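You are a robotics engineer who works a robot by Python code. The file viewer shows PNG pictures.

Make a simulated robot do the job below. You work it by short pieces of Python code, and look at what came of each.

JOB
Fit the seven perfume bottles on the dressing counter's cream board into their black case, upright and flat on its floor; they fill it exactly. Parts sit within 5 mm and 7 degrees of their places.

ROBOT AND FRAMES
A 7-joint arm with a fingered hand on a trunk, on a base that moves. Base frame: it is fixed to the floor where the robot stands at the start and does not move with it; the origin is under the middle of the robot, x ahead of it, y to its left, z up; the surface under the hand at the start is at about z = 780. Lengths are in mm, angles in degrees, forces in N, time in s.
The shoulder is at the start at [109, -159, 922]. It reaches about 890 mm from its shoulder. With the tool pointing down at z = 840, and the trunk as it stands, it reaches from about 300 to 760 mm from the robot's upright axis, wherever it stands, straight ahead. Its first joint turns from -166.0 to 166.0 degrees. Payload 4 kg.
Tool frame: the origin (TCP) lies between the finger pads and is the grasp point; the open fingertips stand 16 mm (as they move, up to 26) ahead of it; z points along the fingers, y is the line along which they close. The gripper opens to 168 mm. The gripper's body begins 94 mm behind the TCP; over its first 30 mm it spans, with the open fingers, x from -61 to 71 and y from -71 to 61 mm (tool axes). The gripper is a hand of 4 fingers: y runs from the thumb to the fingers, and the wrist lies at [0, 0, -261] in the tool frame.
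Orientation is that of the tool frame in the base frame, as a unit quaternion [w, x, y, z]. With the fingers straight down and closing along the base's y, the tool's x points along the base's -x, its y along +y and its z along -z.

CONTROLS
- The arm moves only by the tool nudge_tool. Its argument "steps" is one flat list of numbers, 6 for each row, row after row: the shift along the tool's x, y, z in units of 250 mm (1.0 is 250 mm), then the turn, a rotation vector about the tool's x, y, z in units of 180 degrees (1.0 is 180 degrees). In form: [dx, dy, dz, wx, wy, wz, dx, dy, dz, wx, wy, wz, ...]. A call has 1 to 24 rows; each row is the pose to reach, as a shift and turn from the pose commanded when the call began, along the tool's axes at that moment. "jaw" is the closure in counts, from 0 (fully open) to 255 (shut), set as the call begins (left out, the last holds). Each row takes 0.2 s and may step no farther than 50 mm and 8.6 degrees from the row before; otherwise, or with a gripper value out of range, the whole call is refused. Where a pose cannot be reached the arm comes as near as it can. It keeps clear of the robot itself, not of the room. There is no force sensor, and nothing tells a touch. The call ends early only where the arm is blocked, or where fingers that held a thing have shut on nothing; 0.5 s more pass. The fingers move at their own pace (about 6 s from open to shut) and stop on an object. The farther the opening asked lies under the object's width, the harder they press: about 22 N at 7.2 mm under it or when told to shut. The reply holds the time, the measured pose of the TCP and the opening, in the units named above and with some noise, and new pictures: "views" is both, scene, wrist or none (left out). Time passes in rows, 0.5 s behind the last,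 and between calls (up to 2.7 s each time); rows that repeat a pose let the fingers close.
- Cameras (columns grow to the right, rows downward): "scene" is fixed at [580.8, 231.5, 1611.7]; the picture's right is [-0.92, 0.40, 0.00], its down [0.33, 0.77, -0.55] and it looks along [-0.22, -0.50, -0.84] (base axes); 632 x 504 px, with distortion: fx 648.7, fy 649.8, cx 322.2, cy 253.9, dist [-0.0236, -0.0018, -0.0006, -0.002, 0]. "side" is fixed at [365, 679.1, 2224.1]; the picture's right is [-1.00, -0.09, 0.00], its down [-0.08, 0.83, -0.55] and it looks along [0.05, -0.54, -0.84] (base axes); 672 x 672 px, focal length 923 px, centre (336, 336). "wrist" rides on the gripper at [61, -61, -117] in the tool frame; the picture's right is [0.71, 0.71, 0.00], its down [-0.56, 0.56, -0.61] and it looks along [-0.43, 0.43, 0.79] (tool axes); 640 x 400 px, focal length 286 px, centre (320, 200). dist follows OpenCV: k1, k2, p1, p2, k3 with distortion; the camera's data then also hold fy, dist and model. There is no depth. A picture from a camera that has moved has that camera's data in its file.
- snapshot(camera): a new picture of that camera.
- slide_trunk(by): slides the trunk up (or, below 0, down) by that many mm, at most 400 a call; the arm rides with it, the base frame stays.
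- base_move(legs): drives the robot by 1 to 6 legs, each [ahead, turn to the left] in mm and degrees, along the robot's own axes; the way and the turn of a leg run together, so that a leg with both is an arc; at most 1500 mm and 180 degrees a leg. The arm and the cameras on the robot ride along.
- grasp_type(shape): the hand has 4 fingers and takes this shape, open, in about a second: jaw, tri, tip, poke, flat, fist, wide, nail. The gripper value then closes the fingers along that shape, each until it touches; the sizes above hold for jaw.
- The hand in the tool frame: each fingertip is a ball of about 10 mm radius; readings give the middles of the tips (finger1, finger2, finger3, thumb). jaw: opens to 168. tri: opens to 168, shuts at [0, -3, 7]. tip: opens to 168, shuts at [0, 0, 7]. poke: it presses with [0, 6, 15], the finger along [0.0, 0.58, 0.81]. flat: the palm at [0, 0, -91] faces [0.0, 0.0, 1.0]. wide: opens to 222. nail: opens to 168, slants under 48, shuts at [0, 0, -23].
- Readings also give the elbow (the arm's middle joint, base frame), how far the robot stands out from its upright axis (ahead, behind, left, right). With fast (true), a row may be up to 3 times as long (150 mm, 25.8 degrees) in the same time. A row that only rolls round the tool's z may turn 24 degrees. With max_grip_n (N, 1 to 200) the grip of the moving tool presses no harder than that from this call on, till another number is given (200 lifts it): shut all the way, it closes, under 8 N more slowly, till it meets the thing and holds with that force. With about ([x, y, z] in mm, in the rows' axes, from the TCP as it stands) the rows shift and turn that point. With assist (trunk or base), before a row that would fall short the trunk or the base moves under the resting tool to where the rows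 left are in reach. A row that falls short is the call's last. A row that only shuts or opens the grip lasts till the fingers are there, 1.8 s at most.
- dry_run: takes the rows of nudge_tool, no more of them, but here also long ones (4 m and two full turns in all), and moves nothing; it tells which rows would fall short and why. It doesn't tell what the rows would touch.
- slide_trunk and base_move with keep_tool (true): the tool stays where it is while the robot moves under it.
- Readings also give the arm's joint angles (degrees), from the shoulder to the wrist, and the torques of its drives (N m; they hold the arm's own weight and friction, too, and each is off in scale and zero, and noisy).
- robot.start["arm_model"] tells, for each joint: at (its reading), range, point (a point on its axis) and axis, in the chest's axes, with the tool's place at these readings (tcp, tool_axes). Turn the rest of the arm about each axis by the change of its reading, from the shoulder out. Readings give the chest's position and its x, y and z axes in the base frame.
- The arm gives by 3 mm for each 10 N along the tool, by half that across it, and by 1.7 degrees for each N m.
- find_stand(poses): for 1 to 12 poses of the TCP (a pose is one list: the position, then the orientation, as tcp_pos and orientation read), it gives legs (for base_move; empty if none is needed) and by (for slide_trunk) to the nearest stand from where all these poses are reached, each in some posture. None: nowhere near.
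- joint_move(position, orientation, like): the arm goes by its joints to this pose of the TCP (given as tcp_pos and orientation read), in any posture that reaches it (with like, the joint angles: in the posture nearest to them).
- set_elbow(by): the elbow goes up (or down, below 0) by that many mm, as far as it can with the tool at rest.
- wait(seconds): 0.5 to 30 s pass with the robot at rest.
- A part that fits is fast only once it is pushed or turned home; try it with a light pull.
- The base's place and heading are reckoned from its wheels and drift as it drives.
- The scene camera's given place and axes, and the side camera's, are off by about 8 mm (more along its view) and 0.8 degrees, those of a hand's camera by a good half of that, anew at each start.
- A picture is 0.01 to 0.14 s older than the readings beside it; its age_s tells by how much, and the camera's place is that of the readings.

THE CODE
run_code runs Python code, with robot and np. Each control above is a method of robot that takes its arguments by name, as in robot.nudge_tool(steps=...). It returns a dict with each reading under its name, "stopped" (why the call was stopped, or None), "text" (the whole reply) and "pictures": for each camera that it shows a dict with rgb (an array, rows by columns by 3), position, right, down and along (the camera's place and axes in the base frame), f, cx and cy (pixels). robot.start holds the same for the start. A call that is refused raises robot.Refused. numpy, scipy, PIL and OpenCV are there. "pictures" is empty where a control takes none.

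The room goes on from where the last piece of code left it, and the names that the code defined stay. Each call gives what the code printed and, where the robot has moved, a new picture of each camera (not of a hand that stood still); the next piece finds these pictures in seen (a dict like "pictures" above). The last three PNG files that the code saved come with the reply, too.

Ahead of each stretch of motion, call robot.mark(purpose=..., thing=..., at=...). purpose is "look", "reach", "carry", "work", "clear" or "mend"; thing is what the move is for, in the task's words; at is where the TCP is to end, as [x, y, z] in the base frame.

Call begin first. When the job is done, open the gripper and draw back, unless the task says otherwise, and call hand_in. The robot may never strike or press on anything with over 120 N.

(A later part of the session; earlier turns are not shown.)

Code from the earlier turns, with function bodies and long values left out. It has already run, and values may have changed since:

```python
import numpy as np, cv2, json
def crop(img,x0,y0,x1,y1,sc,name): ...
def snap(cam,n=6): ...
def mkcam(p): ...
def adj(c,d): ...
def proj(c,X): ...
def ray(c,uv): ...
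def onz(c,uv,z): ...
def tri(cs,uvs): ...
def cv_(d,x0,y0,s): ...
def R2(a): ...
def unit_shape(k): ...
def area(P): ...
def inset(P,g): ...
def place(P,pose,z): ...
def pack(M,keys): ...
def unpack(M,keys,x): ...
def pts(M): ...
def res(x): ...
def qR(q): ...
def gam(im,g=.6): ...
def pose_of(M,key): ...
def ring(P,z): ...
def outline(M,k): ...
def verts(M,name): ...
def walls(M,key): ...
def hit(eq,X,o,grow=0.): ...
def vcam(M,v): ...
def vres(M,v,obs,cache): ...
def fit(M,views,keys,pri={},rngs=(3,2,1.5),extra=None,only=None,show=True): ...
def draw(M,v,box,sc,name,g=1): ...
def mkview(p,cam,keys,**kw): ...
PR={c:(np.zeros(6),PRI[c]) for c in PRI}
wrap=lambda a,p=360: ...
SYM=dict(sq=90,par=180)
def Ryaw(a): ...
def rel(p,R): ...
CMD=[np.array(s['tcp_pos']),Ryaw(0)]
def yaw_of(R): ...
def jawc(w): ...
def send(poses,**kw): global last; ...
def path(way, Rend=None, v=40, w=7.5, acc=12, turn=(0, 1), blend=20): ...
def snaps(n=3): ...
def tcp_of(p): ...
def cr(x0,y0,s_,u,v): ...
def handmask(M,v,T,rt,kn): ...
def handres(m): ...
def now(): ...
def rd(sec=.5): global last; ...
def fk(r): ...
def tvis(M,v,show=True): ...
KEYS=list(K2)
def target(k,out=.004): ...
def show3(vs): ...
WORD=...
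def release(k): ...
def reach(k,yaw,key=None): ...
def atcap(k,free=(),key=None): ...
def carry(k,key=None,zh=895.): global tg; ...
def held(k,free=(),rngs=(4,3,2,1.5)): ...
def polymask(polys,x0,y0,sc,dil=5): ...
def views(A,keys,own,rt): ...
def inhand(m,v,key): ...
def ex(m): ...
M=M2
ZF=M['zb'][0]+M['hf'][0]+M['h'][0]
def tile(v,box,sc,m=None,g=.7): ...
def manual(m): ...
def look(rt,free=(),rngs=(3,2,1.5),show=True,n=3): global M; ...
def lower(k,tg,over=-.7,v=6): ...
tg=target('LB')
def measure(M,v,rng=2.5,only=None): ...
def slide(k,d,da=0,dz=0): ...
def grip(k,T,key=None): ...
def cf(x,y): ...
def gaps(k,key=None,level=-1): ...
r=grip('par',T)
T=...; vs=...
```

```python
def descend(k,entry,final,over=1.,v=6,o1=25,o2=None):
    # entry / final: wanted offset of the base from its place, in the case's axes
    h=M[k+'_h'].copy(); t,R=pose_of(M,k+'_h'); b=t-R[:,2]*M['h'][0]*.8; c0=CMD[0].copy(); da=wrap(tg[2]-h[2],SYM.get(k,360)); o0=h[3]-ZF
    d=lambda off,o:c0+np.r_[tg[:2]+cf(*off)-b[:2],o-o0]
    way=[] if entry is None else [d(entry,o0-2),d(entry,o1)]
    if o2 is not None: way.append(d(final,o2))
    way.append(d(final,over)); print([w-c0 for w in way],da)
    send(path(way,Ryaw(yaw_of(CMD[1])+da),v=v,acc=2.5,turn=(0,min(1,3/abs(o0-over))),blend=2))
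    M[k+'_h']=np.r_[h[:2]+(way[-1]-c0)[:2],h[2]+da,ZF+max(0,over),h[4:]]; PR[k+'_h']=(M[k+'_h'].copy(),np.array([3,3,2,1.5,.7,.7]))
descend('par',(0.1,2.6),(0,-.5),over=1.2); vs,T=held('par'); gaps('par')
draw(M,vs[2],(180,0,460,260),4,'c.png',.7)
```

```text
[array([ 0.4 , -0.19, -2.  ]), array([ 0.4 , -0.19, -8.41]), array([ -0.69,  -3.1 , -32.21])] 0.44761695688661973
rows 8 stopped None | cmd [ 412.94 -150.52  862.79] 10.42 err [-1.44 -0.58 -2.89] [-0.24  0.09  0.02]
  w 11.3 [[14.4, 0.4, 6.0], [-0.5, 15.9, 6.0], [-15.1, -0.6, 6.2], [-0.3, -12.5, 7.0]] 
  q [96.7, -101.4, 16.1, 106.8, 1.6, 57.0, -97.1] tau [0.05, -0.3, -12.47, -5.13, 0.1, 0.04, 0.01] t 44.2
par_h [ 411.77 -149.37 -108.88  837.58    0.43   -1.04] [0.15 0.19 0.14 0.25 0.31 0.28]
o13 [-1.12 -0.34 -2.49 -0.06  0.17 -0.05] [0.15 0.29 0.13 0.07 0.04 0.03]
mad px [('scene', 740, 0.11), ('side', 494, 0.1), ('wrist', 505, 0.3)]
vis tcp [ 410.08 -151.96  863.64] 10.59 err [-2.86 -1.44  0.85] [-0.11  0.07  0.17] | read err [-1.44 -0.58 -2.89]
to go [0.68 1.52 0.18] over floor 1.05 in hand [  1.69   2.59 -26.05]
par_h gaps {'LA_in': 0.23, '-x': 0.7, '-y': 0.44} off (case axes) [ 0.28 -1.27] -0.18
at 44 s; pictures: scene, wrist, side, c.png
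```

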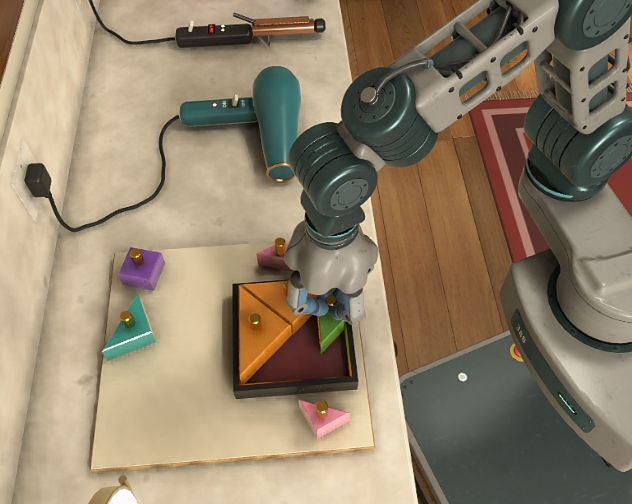

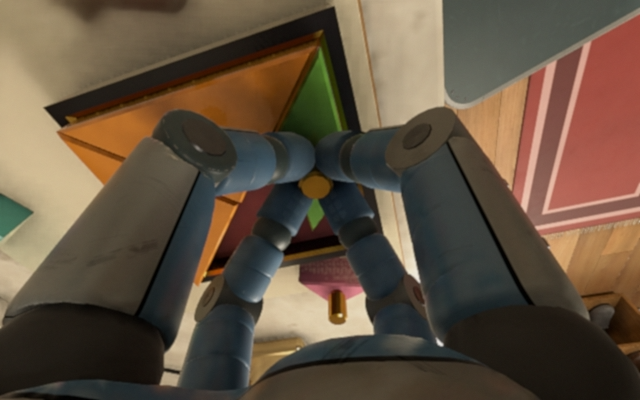

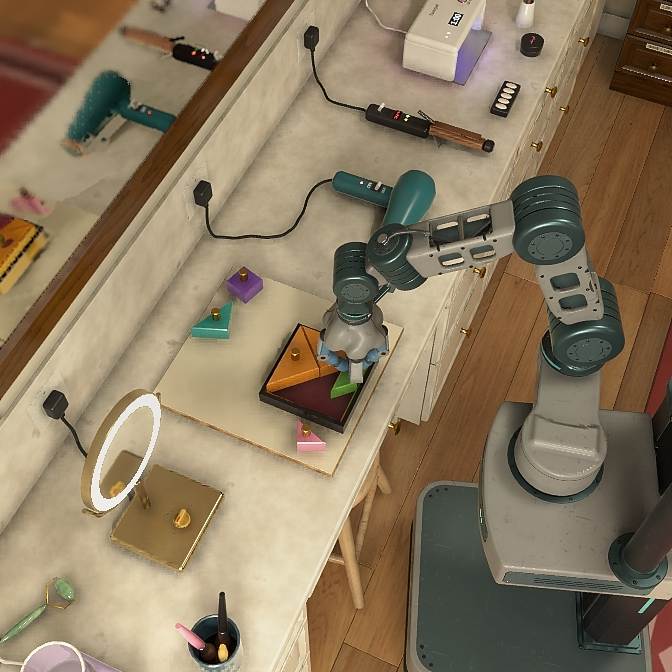

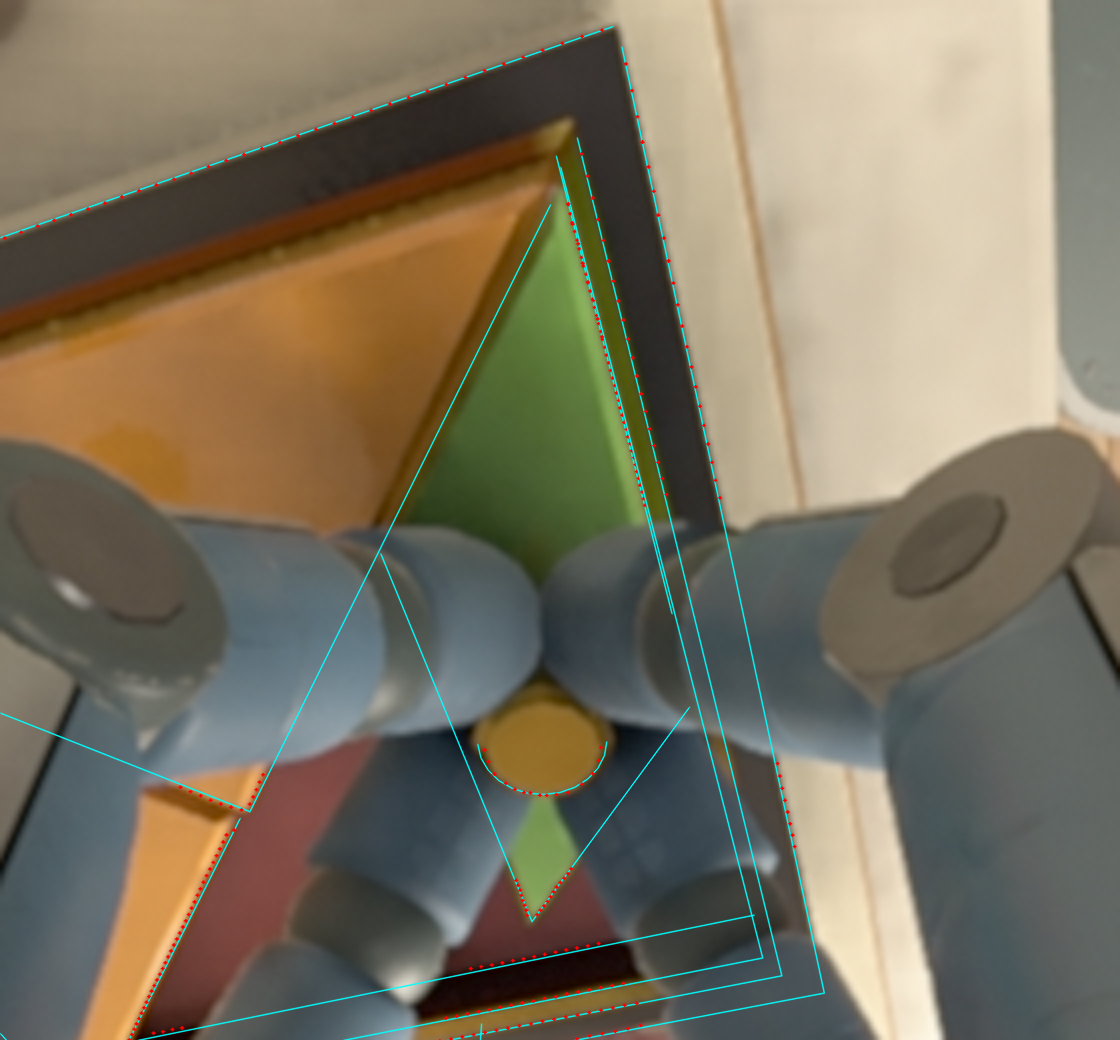

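```python
_measure2=measure
def measure(M,v,rng=2.5,only=None):
    out=_measure2(M,v,rng,only)
    if v['cam']!='wrist': return out
    c=vcam(M,v)
    for o in out:
        if o['n'][0] not in('case','body'): continue
        V=verts(M,o['n']); n=4 if o['n'][0]=='case' else len(V)//3; uv=proj(c,V)
        lo=(o['I']<n)&(o['J']<n)
        if not lo.any(): continue
        I=o['I'][lo];J=o['J'][lo];T=o['T'][lo]
        wd=np.sum(((uv[I]-uv[I+n])*(1-T)+(uv[J]-uv[J+n])*T)*o['N'][lo],1)
        o['w'][np.where(lo)[0][(wd>.7)&(wd<5)]]*=.03
    return out
def refit(k,free=(),rngs=(3,2,1.5)):
    global M,T
    o=vs[2]['own']; M=fit(M,vs,[k+'_h',o]+list(free),PR,rngs=rngs,extra=lambda m:inhand(m,vs[2],k+'_h')*.5); T=tvis(M,vs[2]); h=M[k+'_h']
    print('over floor',round(h[3]-ZF,2),'in hand',h[[0,1,3]]-T[0]); gaps(k)
refit('par'); draw(M,vs[2],(180,0,460,290),4,'c.png',.7)
```

```text
par_h [ 412.1  -149.31 -108.57  837.39    0.3    -1.33] [0.2  0.2  0.28 0.26 0.32 0.29]
o13 [-1.03 -0.3  -2.33 -0.07  0.14 -0.05] [0.15 0.29 0.14 0.07 0.04 0.03]
mad px [('scene', 740, 0.11), ('side', 494, 0.1), ('wrist', 499, 0.23)]
vis tcp [ 410.13 -151.83  863.54] 10.58 err [-2.82 -1.31  0.75] [-0.12  0.05  0.15] | read err [-1.44 -0.58 -2.89]
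over floor 0.85 in hand [  1.97   2.51 -26.16]
par_h gaps {'LA_in': -0.17, '-x': 1.27, '-y': 0.49} off (case axes) [ 0.74 -1.13] 0.12
at 44 s; pictures: c.png
```

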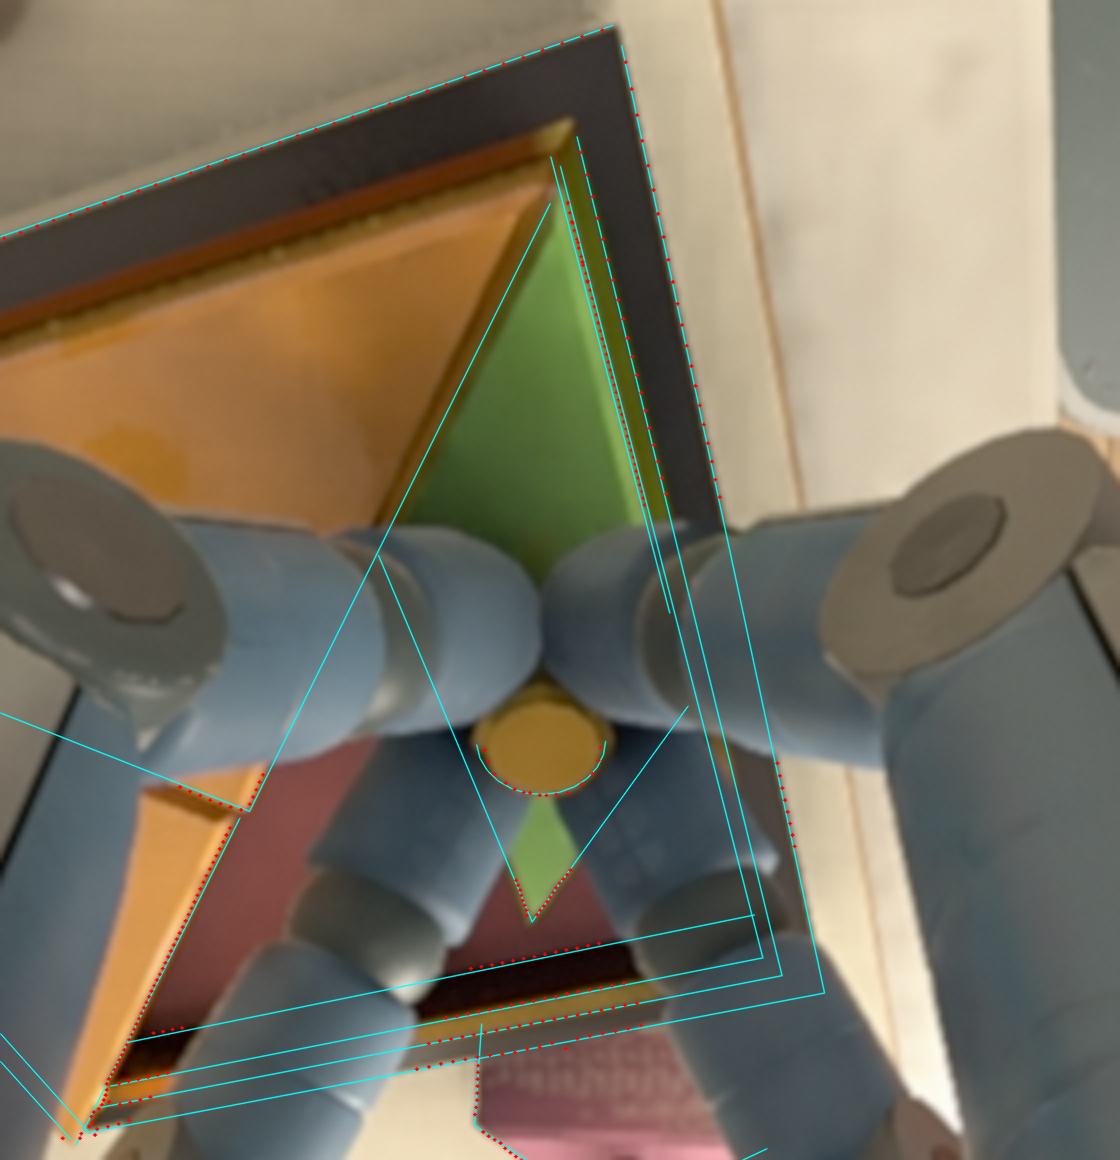

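```python
_verts=verts; TOPONLY=[False]
def verts(M,name):
    V=_verts(M,name)
    if name[0]=='case' and TOPONLY[0]: V=V.copy(); V[:4]=V[4:].mean(0)+(V[4:]-V[4:].mean(0))*.5-[0,0,.01]
    return V
def walls(M,key):
    O=_verts(M,('case',key)); I=_verts(M,('inner',key))
    return [np.array([O[i],O[j],O[4+i],O[4+j],I[i],I[j],I[4+i],I[4+j],I[8+i],I[8+j]]) for i,j in((0,1),(1,2),(2,3),(3,0))]
_measure3=measure
def measure(M,v,rng=2.5,only=None):
    TOPONLY[0]=v['cam']=='wrist'
    try: return _measure3(M,v,rng,only)
    finally: TOPONLY[0]=False
M['o13']=np.zeros(6); M['par_h']=PR['par_h'][0].copy()
refit('par'); draw(M,vs[2],(180,0,460,290),4,'c.png',.7)
```

```text
par_h [ 412.12 -148.98 -108.49  837.68   -0.1    -1.48] [0.21 0.19 0.28 0.25 0.31 0.3 ]
o13 [-0.2  -0.3   0.45 -0.22 -0.03  0.09] [0.19 0.22 0.11 0.06 0.06 0.04]
mad px [('scene', 740, 0.11), ('side', 493, 0.1), ('wrist', 505, 0.2)]
vis tcp [ 410.9  -149.94  861.55] 10.37 err [-2.05  0.58 -1.24] [-0.03 -0.07 -0.06] | read err [-1.44 -0.58 -2.89]
over floor 1.15 in hand [  1.22   0.96 -23.87]
par_h gaps {'LA_in': -0.18, '-x': 1.3, '-y': 0.61} off (case axes) [ 0.79 -0.98] 0.21
at 44 s; pictures: c.png
```

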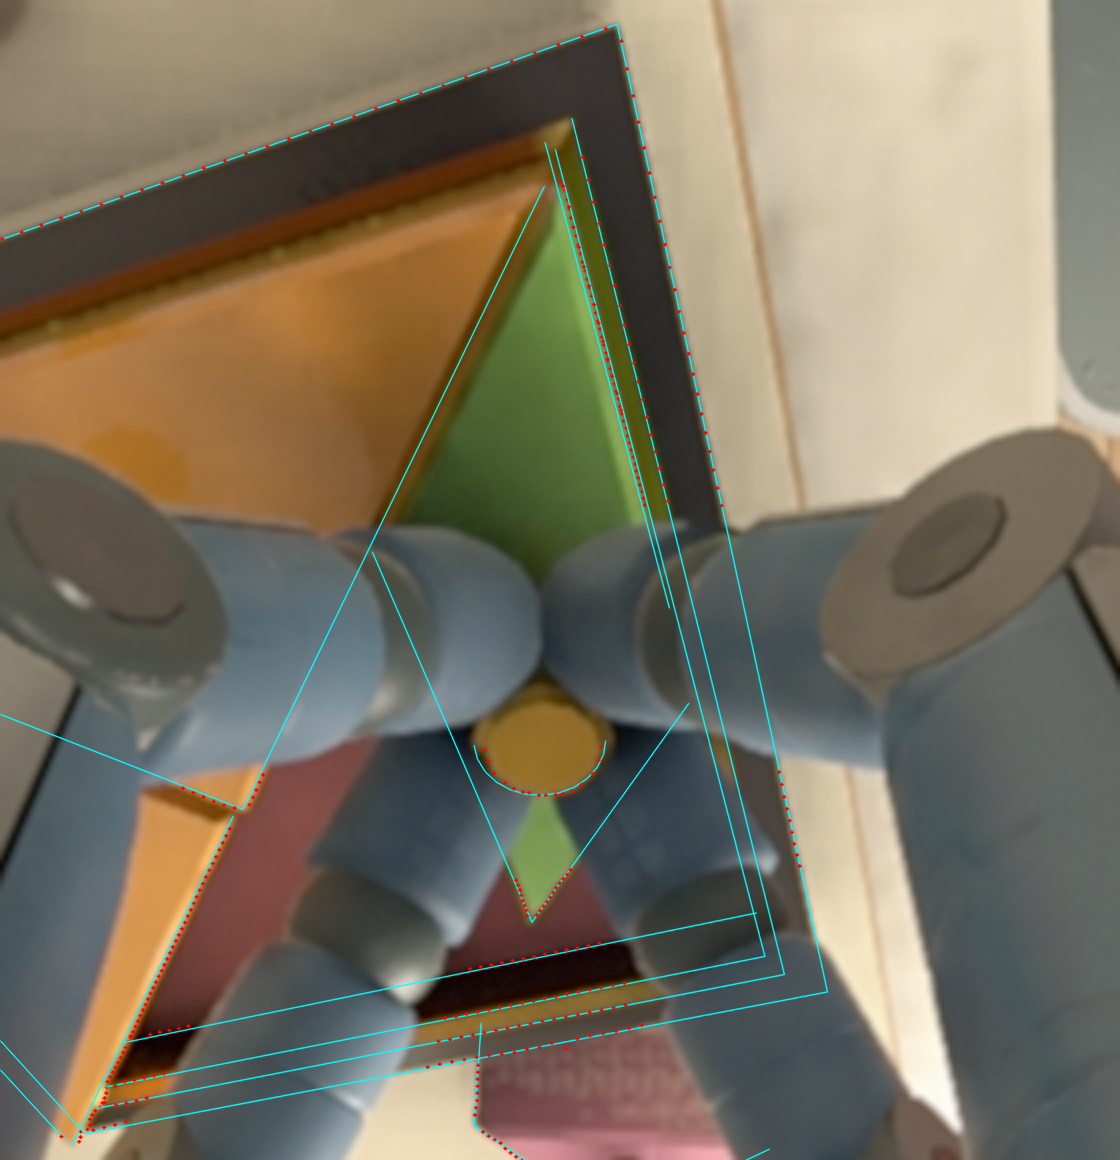

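```python
def setdown(k,off=(0,0),dz=-1.5,da=0):
    d=cf(*off); send(path([CMD[0]+np.r_[d,dz]],Ryaw(yaw_of(CMD[1])+da),v=2,acc=2.5)); M[k+'_h']=M[k+'_h']+np.r_[d*.6,da,0,0,0]; M[k+'_h'][3]=ZF
    PR[k+'_h']=(M[k+'_h'].copy(),np.array([3,3,2,1.5,.7,.7]))
setdown('par',(-.6,0),-1.5)
release('par'); E=np.array([-1.2,1.2,0]); reach('SB',36.8)
vs,T=atcap('SB',['LA_in','LB_in','par_in']); gaps('par','par_in'); show3(vs)
```

```text
rows 2 stopped None | cmd [ 412.38 -150.33  861.29] 10.42 err [-1.78 -0.87 -2.29] [-0.24  0.09  0.13]
  w 11.3 [[14.4, 0.4, 6.0], [-0.5, 15.9, 6.0], [-15.1, -0.6, 6.2], [-0.3, -12.5, 7.0]] 
  q [96.7, -101.5, 16.0, 107.0, 1.6, 56.9, -97.0] tau [0.01, -0.22, -11.99, -4.97, -0.04, 0.06, 0.01] t 45.1
rows 1 stopped None | cmd [ 412.38 -150.33  861.29] 10.42 err [-1.38 -0.67 -2.59] [-0.24  0.09  0.02]
  w 27.9 [[23.6, -0.1, 6.0], [-0.2, 22.6, 7.4], [-22.9, -0.2, 7.0], [0.3, -23.0, 7.0]] 
  q [96.6, -101.5, 16.1, 106.9, 1.6, 56.9, -96.9] tau [-0.41, 0.24, -11.53, -5.07, 0.04, 0.0, 0.04] t 46.1
rows 14 stopped None | cmd [480.3  -24.22 849.  ] 36.8 err [ 0.6   0.82 -0.6 ] [-0.11  0.33  0.03]
  w 27.6 [[23.6, -0.1, 6.0], [-0.2, 22.6, 7.4], [-22.9, -0.2, 7.0], [0.3, -23.0, 7.0]] 
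  q [83.6, -104.2, 27.1, 92.8, 0.8, 59.8, -106.9] tau [-0.37, 0.06, -13.74, -5.21, 0.09, 0.07, 0.06] t 49.4
SB [479.29 -23.18 -39.3 ] [0.19 0.11 0.47]
LA_in [ 453.78 -193.02  -18.9 ] [1.06 0.38 0.3 ]
LB_in [ 514.02 -163.92   70.63] [0.14 0.27 0.14]
par_in [ 411.83 -148.12 -110.56] [0.3  0.56 1.55]
o14 [ 0.51  0.34 -1.08 -0.01 -0.02  0.03] [0.25 0.18 0.18 0.08 0.07 0.04]
mad px [('scene', 466, 0.12), ('side', 305, 0.11), ('wrist', 282, 0.08)]
vis tcp [480.09 -22.5  849.73] 36.79 err [-0.21  1.72  0.73] [-0.07  0.14 -0.01] | read err [ 0.6   0.82 -0.6 ]
cap - tcp [-0.79 -0.68]
LA_in off place [ 0.3  -0.01 -0.2 ]
LB_in off place [ 0.44 -0.62 -0.68]
par_in off place [-0.63 -0.27 -1.86]
par_in gaps {'LA_in': 1.69, '-x': -1.6, '-y': 1.77} off (case axes) [-0.5  -0.46] -1.86
at 49 s; pictures: scene, wrist, side, a.png, c.png
```

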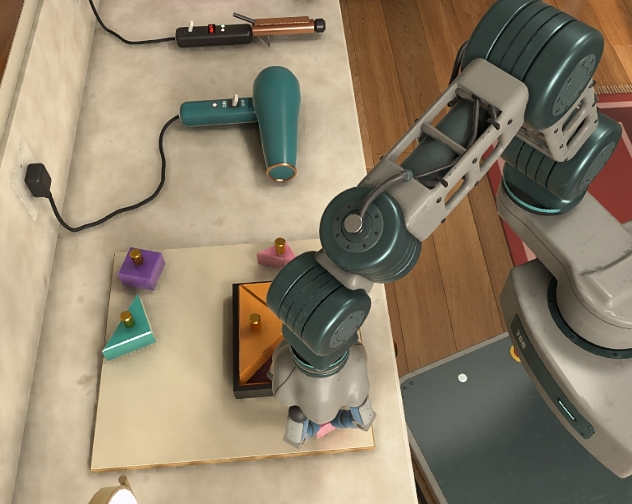

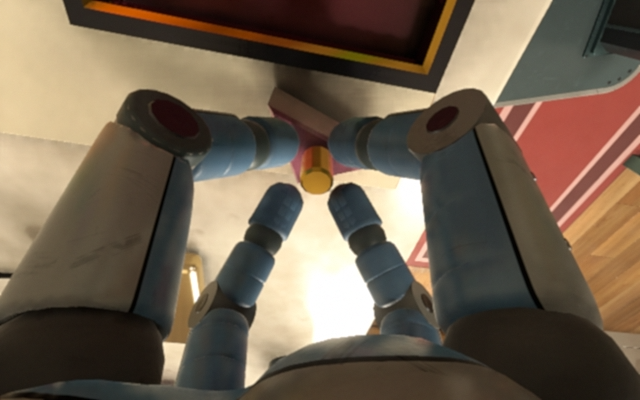

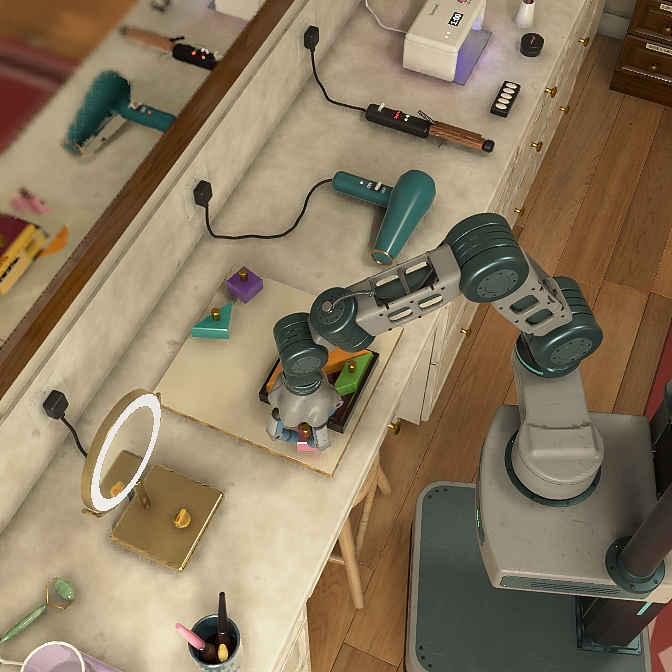

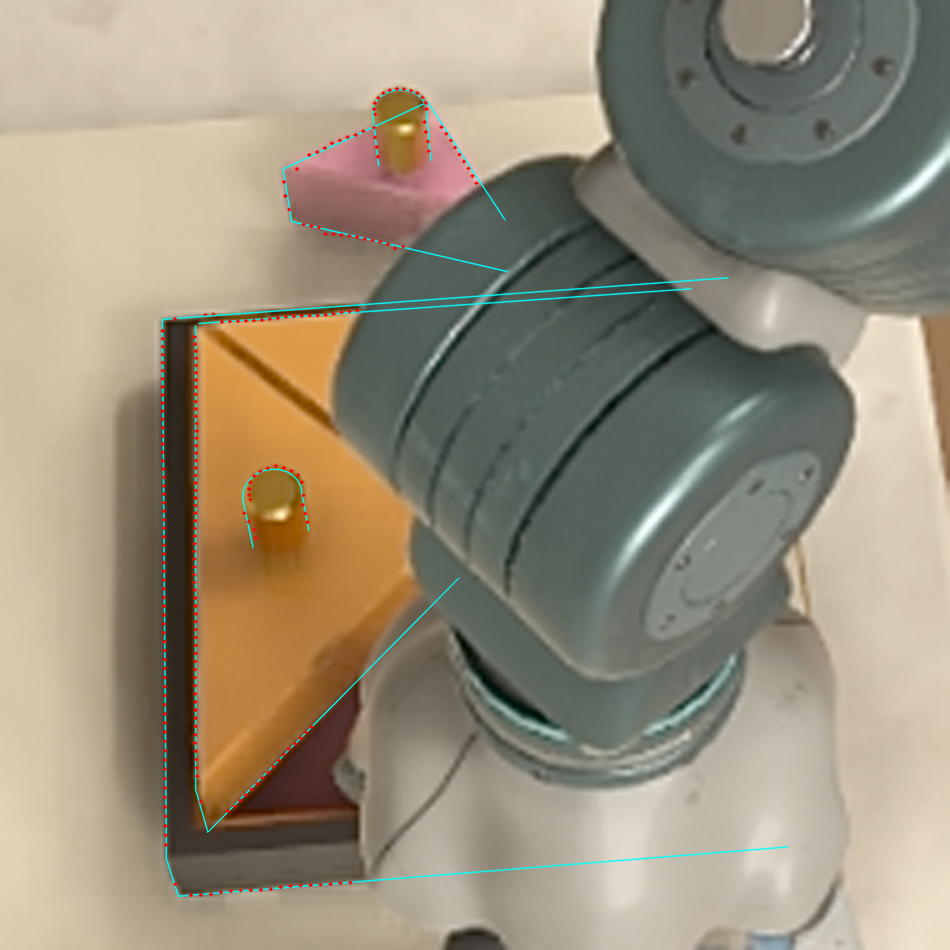

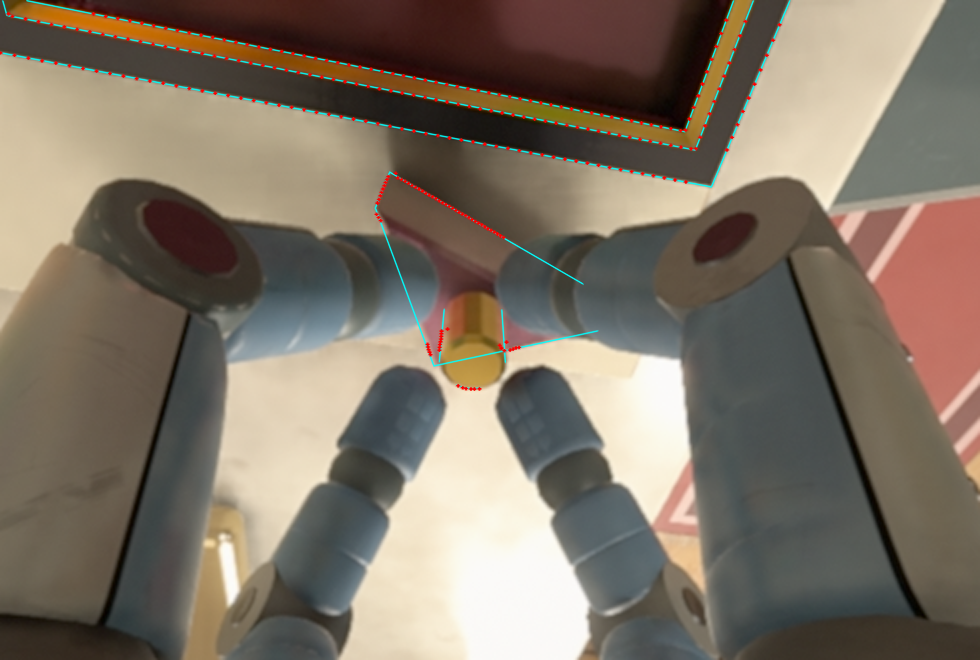

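```python
M['LA_in']=np.array([453.1,-192.9,-18.75]); M['LB_in']=np.array([513.95,-164.15,70.85]); M['par_in']=np.array([411.8,-148.6,-108.7])
def setpri():
    for k in KEYS:
        if k.endswith('_in'): PR[k]=(M[k].copy(),np.array([.4,.4,.35]))
setpri()
r=grip('SB',T)
if 9<r['gripper_width']<16:
    EP=np.array([-.7,1.5])-cf(1,2.4); carry('SB'); vs,T=held('SB',['par_in']); gaps('SB'); gaps('par','par_in')
    draw(M,vs[0],(220,240,390,410),6,'a.png',.7);draw(M,vs[1],(250,300,390,440),7,'b.png',.7);draw(M,vs[2],(160,0,460,260),4,'c.png',.7)
```

```text
rows 4 stopped None | cmd [479.5  -24.89 849.  ] 36.8 err [-0.    0.99 -1.9 ] [-0.11  0.33  0.03]
  w 13.0 [[15.8, -0.2, 5.9], [-0.4, 15.7, 6.2], [-13.8, -0.1, 6.8], [-0.7, -14.8, 6.2]] 
  q [84.5, -104.5, 26.5, 93.7, 0.5, 59.4, -107.2] tau [0.65, 0.08, -14.23, -5.13, -0.06, 0.04, 0.01] t 51.4
rows 17 stopped None | cmd [ 448.64 -140.05  895.  ] -32.6 err [-1.44  0.55 -1.  ] [-0.14 -0.08  0.07]
  w 13.1 [[14.6, 0.4, 5.8], [-0.7, 14.1, 5.9], [-13.8, -0.1, 6.8], [-0.1, -13.7, 5.6]] 
  q [92.5, -98.8, 18.3, 96.6, 1.9, 64.9, -52.9] tau [0.1, -0.12, -12.86, -5.31, 0.02, 0.05, 0.01] t 55.4
now [ 447.6  -138.63  894.29] -32.53 err [-1.04  1.42 -0.71] [-0.16 -0.09  0.07]
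SB_h [ 446.12 -138.68 -109.18  870.55   -0.18    1.27] [0.18 0.17 0.27 0.41 0.51 0.34]
par_in [ 411.38 -148.09 -109.17] [0.14 0.12 0.12]
o15 [ 0.19 -0.4  -0.34 -0.02  0.06  0.  ] [0.22 0.23 0.11 0.06 0.05 0.04]
mad px [('scene', 591, 0.1), ('side', 420, 0.1), ('wrist', 717, 0.18)]
vis tcp [ 447.06 -138.41  894.33] -32.49 err [-1.58  1.64 -0.67] [-0.11 -0.1   0.1 ] | read err [-1.44  0.55 -1.  ]
to go [ 0.11 -1.82  0.49] over floor 34.02 in hand [ -0.94  -0.27 -23.78]
SB_h gaps {'LA_in': 3.05, 'par_in': 0.94, 'LB_in': 3.94} off (case axes) [-1.28  1.39] -0.49
par_in gaps {'LA_in': 1.54, '-x': -0.79, '-y': 1.22} off (case axes) [-0.94 -0.58] -0.47
at 55 s; pictures: scene, wrist, side, a.png, b.png, c.png
```

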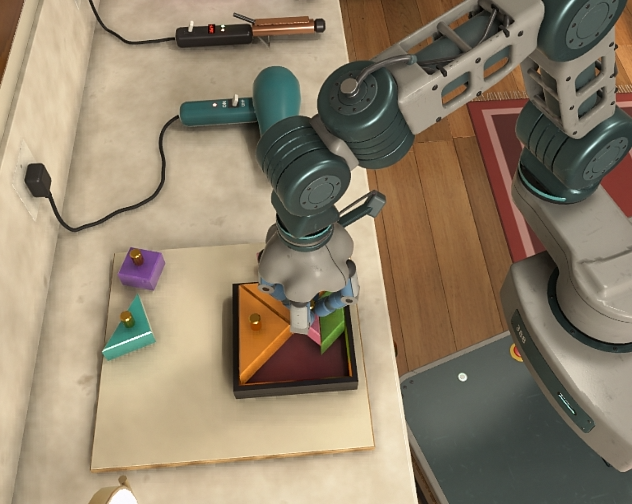

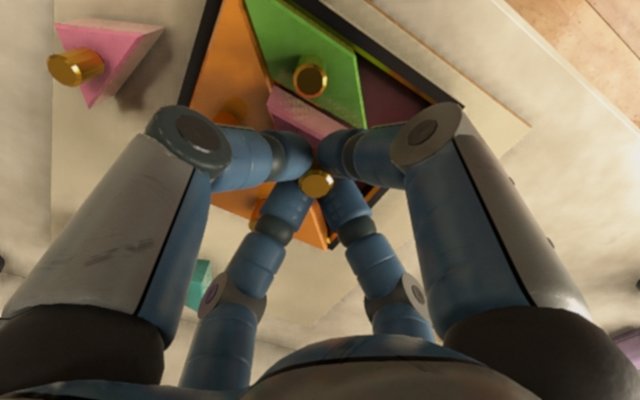

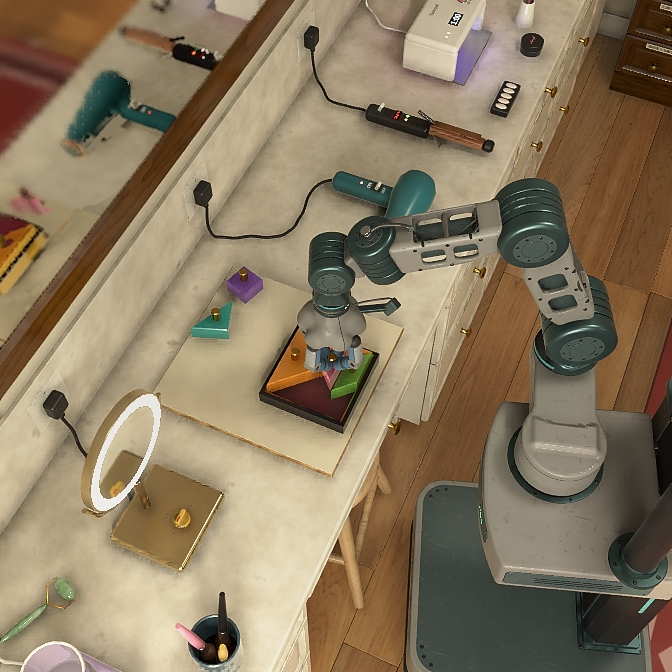

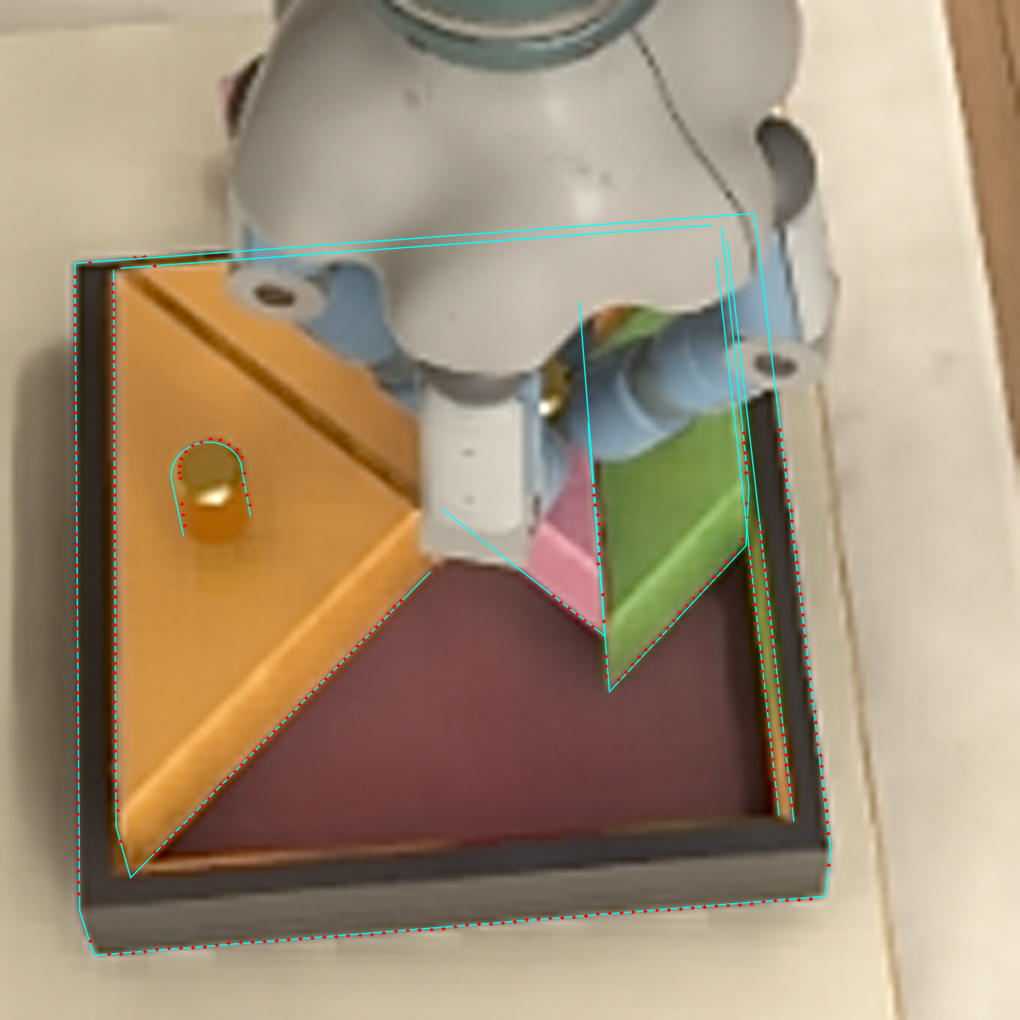

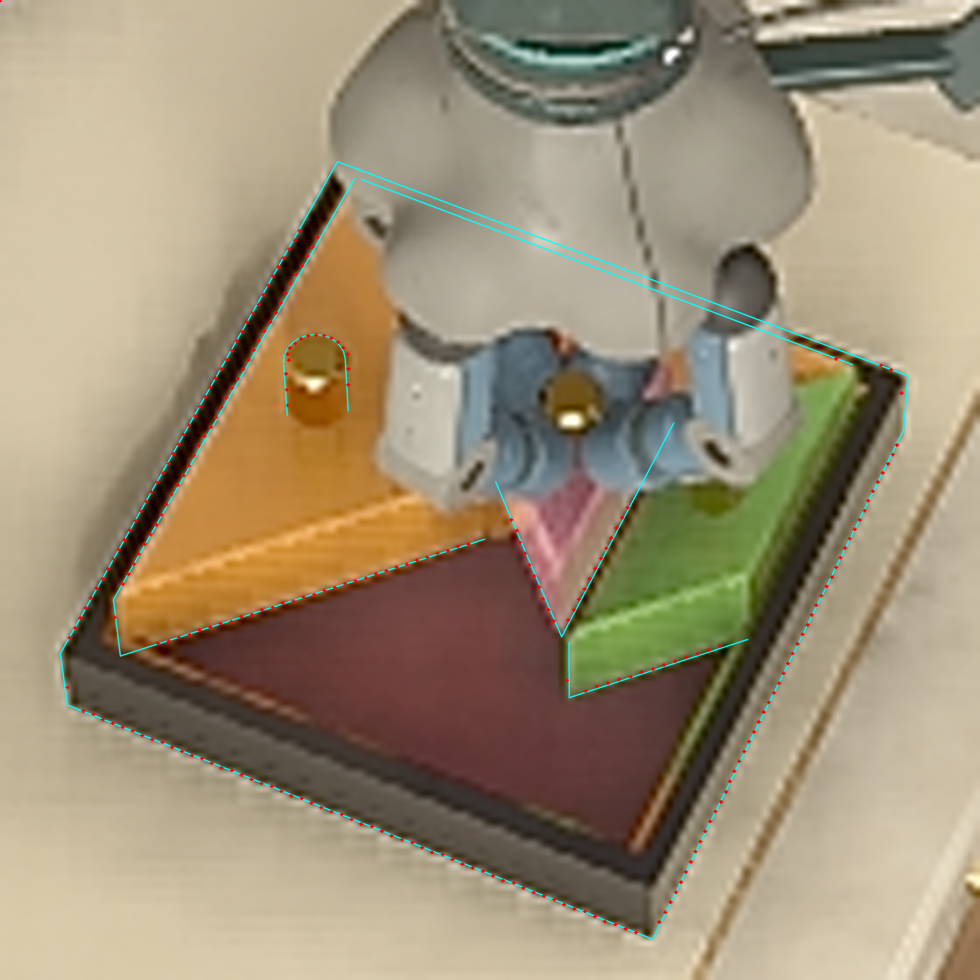

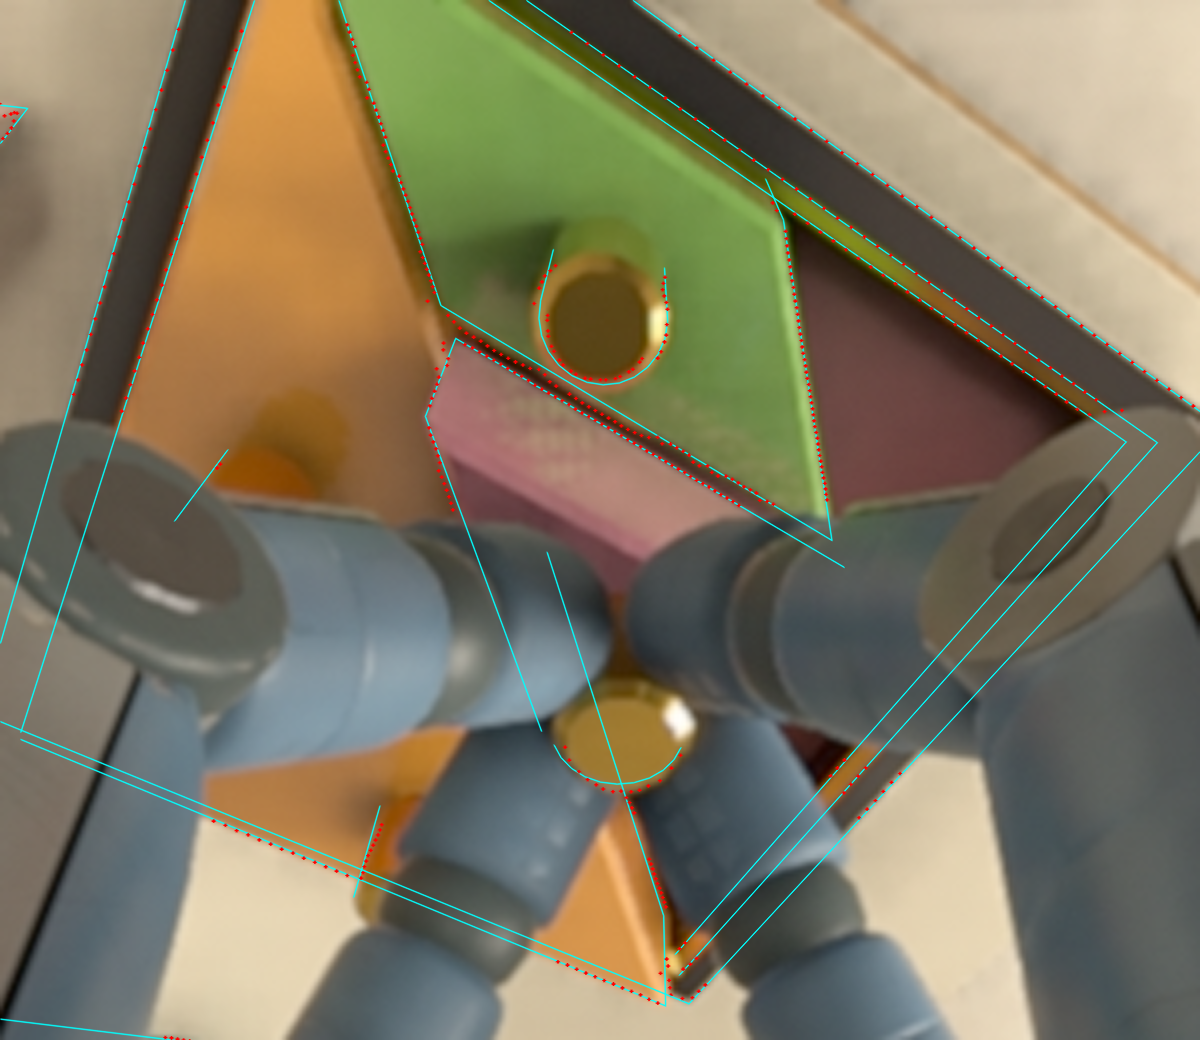

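```python
_measure4=measure
def measure(M,v,rng=2.5,only=None):
    out=_measure4(M,v,rng,only)
    if v['cam']=='wrist':
        c=vcam(M,v)
        for o in out:
            if o['n'][0]=='cap':
                d=pose_of(M,o['n'][1])[0]+[0,0,26]-c['t']
                o['w']*=1.6 if o['n'][1].endswith('_h') else (.15 if np.hypot(*d[:2])<-.5*d[2] else 1)
    return out
M['par_in']=np.array([412.1,-148.5,-108.7]); PR['SB_h']=(PR['SB_h'][0],np.array([5,5,5,3,2,2.]))
refit('SB',['par_in'],rngs=(2.5,1.5,1.2)); gaps('par','par_in'); draw(M,vs[2],(160,0,460,260),4,'c.png',.7)
```

```text
SB_h [ 446.2  -138.54 -109.28  870.81   -0.39    1.67] [0.18 0.16 0.27 0.39 0.46 0.31]
o15 [ 0.22 -0.46 -0.33 -0.03  0.05 -0.  ] [0.22 0.24 0.11 0.06 0.05 0.04]
par_in [ 411.55 -148.02 -109.11] [0.15 0.12 0.13]
mad px [('scene', 588, 0.1), ('side', 418, 0.1), ('wrist', 715, 0.16)]
vis tcp [ 447.04 -138.4   894.31] -32.49 err [-1.6   1.65 -0.69] [-0.11 -0.12  0.1 ] | read err [-1.44  0.55 -1.  ]
over floor 34.28 in hand [ -0.84  -0.13 -23.5 ]
SB_h gaps {'LA_in': 3.11, 'par_in': 0.61, 'LB_in': 3.99} off (case axes) [-1.41  1.38] -0.59
par_in gaps {'LA_in': 1.53, '-x': -0.6, '-y': 1.32} off (case axes) [-0.8  -0.45] -0.41
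at 55 s; pictures: c.png
```

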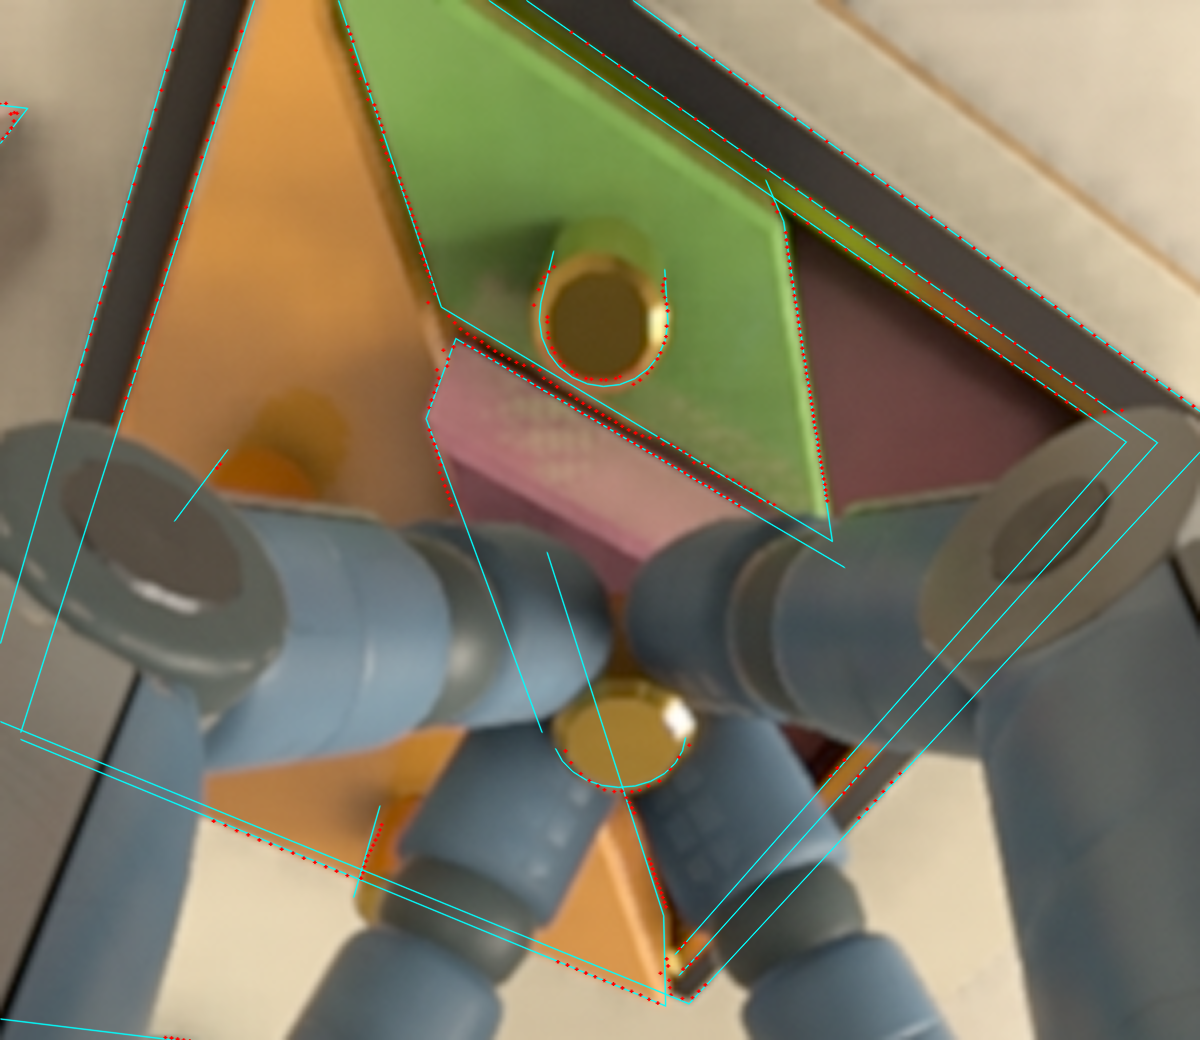

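```python
M['par_in']=np.array([411.85,-148.25,-108.9]); setpri()
descend('SB',(.6,2.4),(-.6,-.7),over=1.); vs,T=held('SB',['par_in']); gaps('SB'); gaps('SB',level=0); gaps('par','par_in')
draw(M,vs[1],(250,300,390,440),7,'b.png',.7);draw(M,vs[2],(160,0,460,260),4,'c.png',.7)
```

```text
[array([ 2.05,  0.28, -2.  ]), array([ 2.05,  0.28, -9.28]), array([ -0.08,  -2.27, -33.28])] 0.5876623267425316
rows 8 stopped None | cmd [ 448.56 -142.32  861.72] -32.01 err [ 0.34  1.32 -1.02] [ 0.11 -0.03 -0.04]
  w 11.8 [[14.6, 0.4, 5.8], [-0.7, 14.1, 5.9], [-13.8, -0.1, 6.8], [-0.1, -13.7, 5.6]] 
  q [92.8, -98.7, 21.3, 99.3, 1.5, 59.2, -53.3] tau [0.6, -0.56, -13.51, -4.87, 0.02, 0.0, 0.01] t 57.4
SB_h [ 448.08 -138.66 -108.62  837.36   -0.1     1.12] [0.26 0.23 0.66 0.49 0.46 0.5 ]
par_in [ 411.81 -147.93 -109.3 ] [0.25 0.15 0.12]
o16 [ 0.18 -0.12  0.13 -0.03  0.06  0.01] [0.17 0.2  0.08 0.05 0.04 0.03]
mad px [('scene', 575, 0.1), ('side', 398, 0.1), ('wrist', 706, 0.17)]
vis tcp [ 448.66 -139.21  860.88] -32.02 err [ 0.09  3.11 -0.84] [ 0.04 -0.03 -0.01] | read err [ 0.34  1.32 -1.02]
to go [-1.86 -1.84 -0.07] over floor 0.83 in hand [ -0.57   0.55 -23.52]
SB_h gaps {'LA_in': 2.25, 'par_in': 2.08, 'LB_in': 3.26} off (case axes) [0.63 2.11] 0.07
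SB_h gaps {'LA_in': 2.04, 'par_in': 2.62, 'LB_in': 3.05} off (case axes) [1.17 2.34] 0.07
par_in gaps {'LA_in': 1.49, '-x': -0.55, '-y': 1.55} off (case axes) [-0.58 -0.29] -0.61
at 57 s; pictures: scene, wrist, side, b.png, c.png
```

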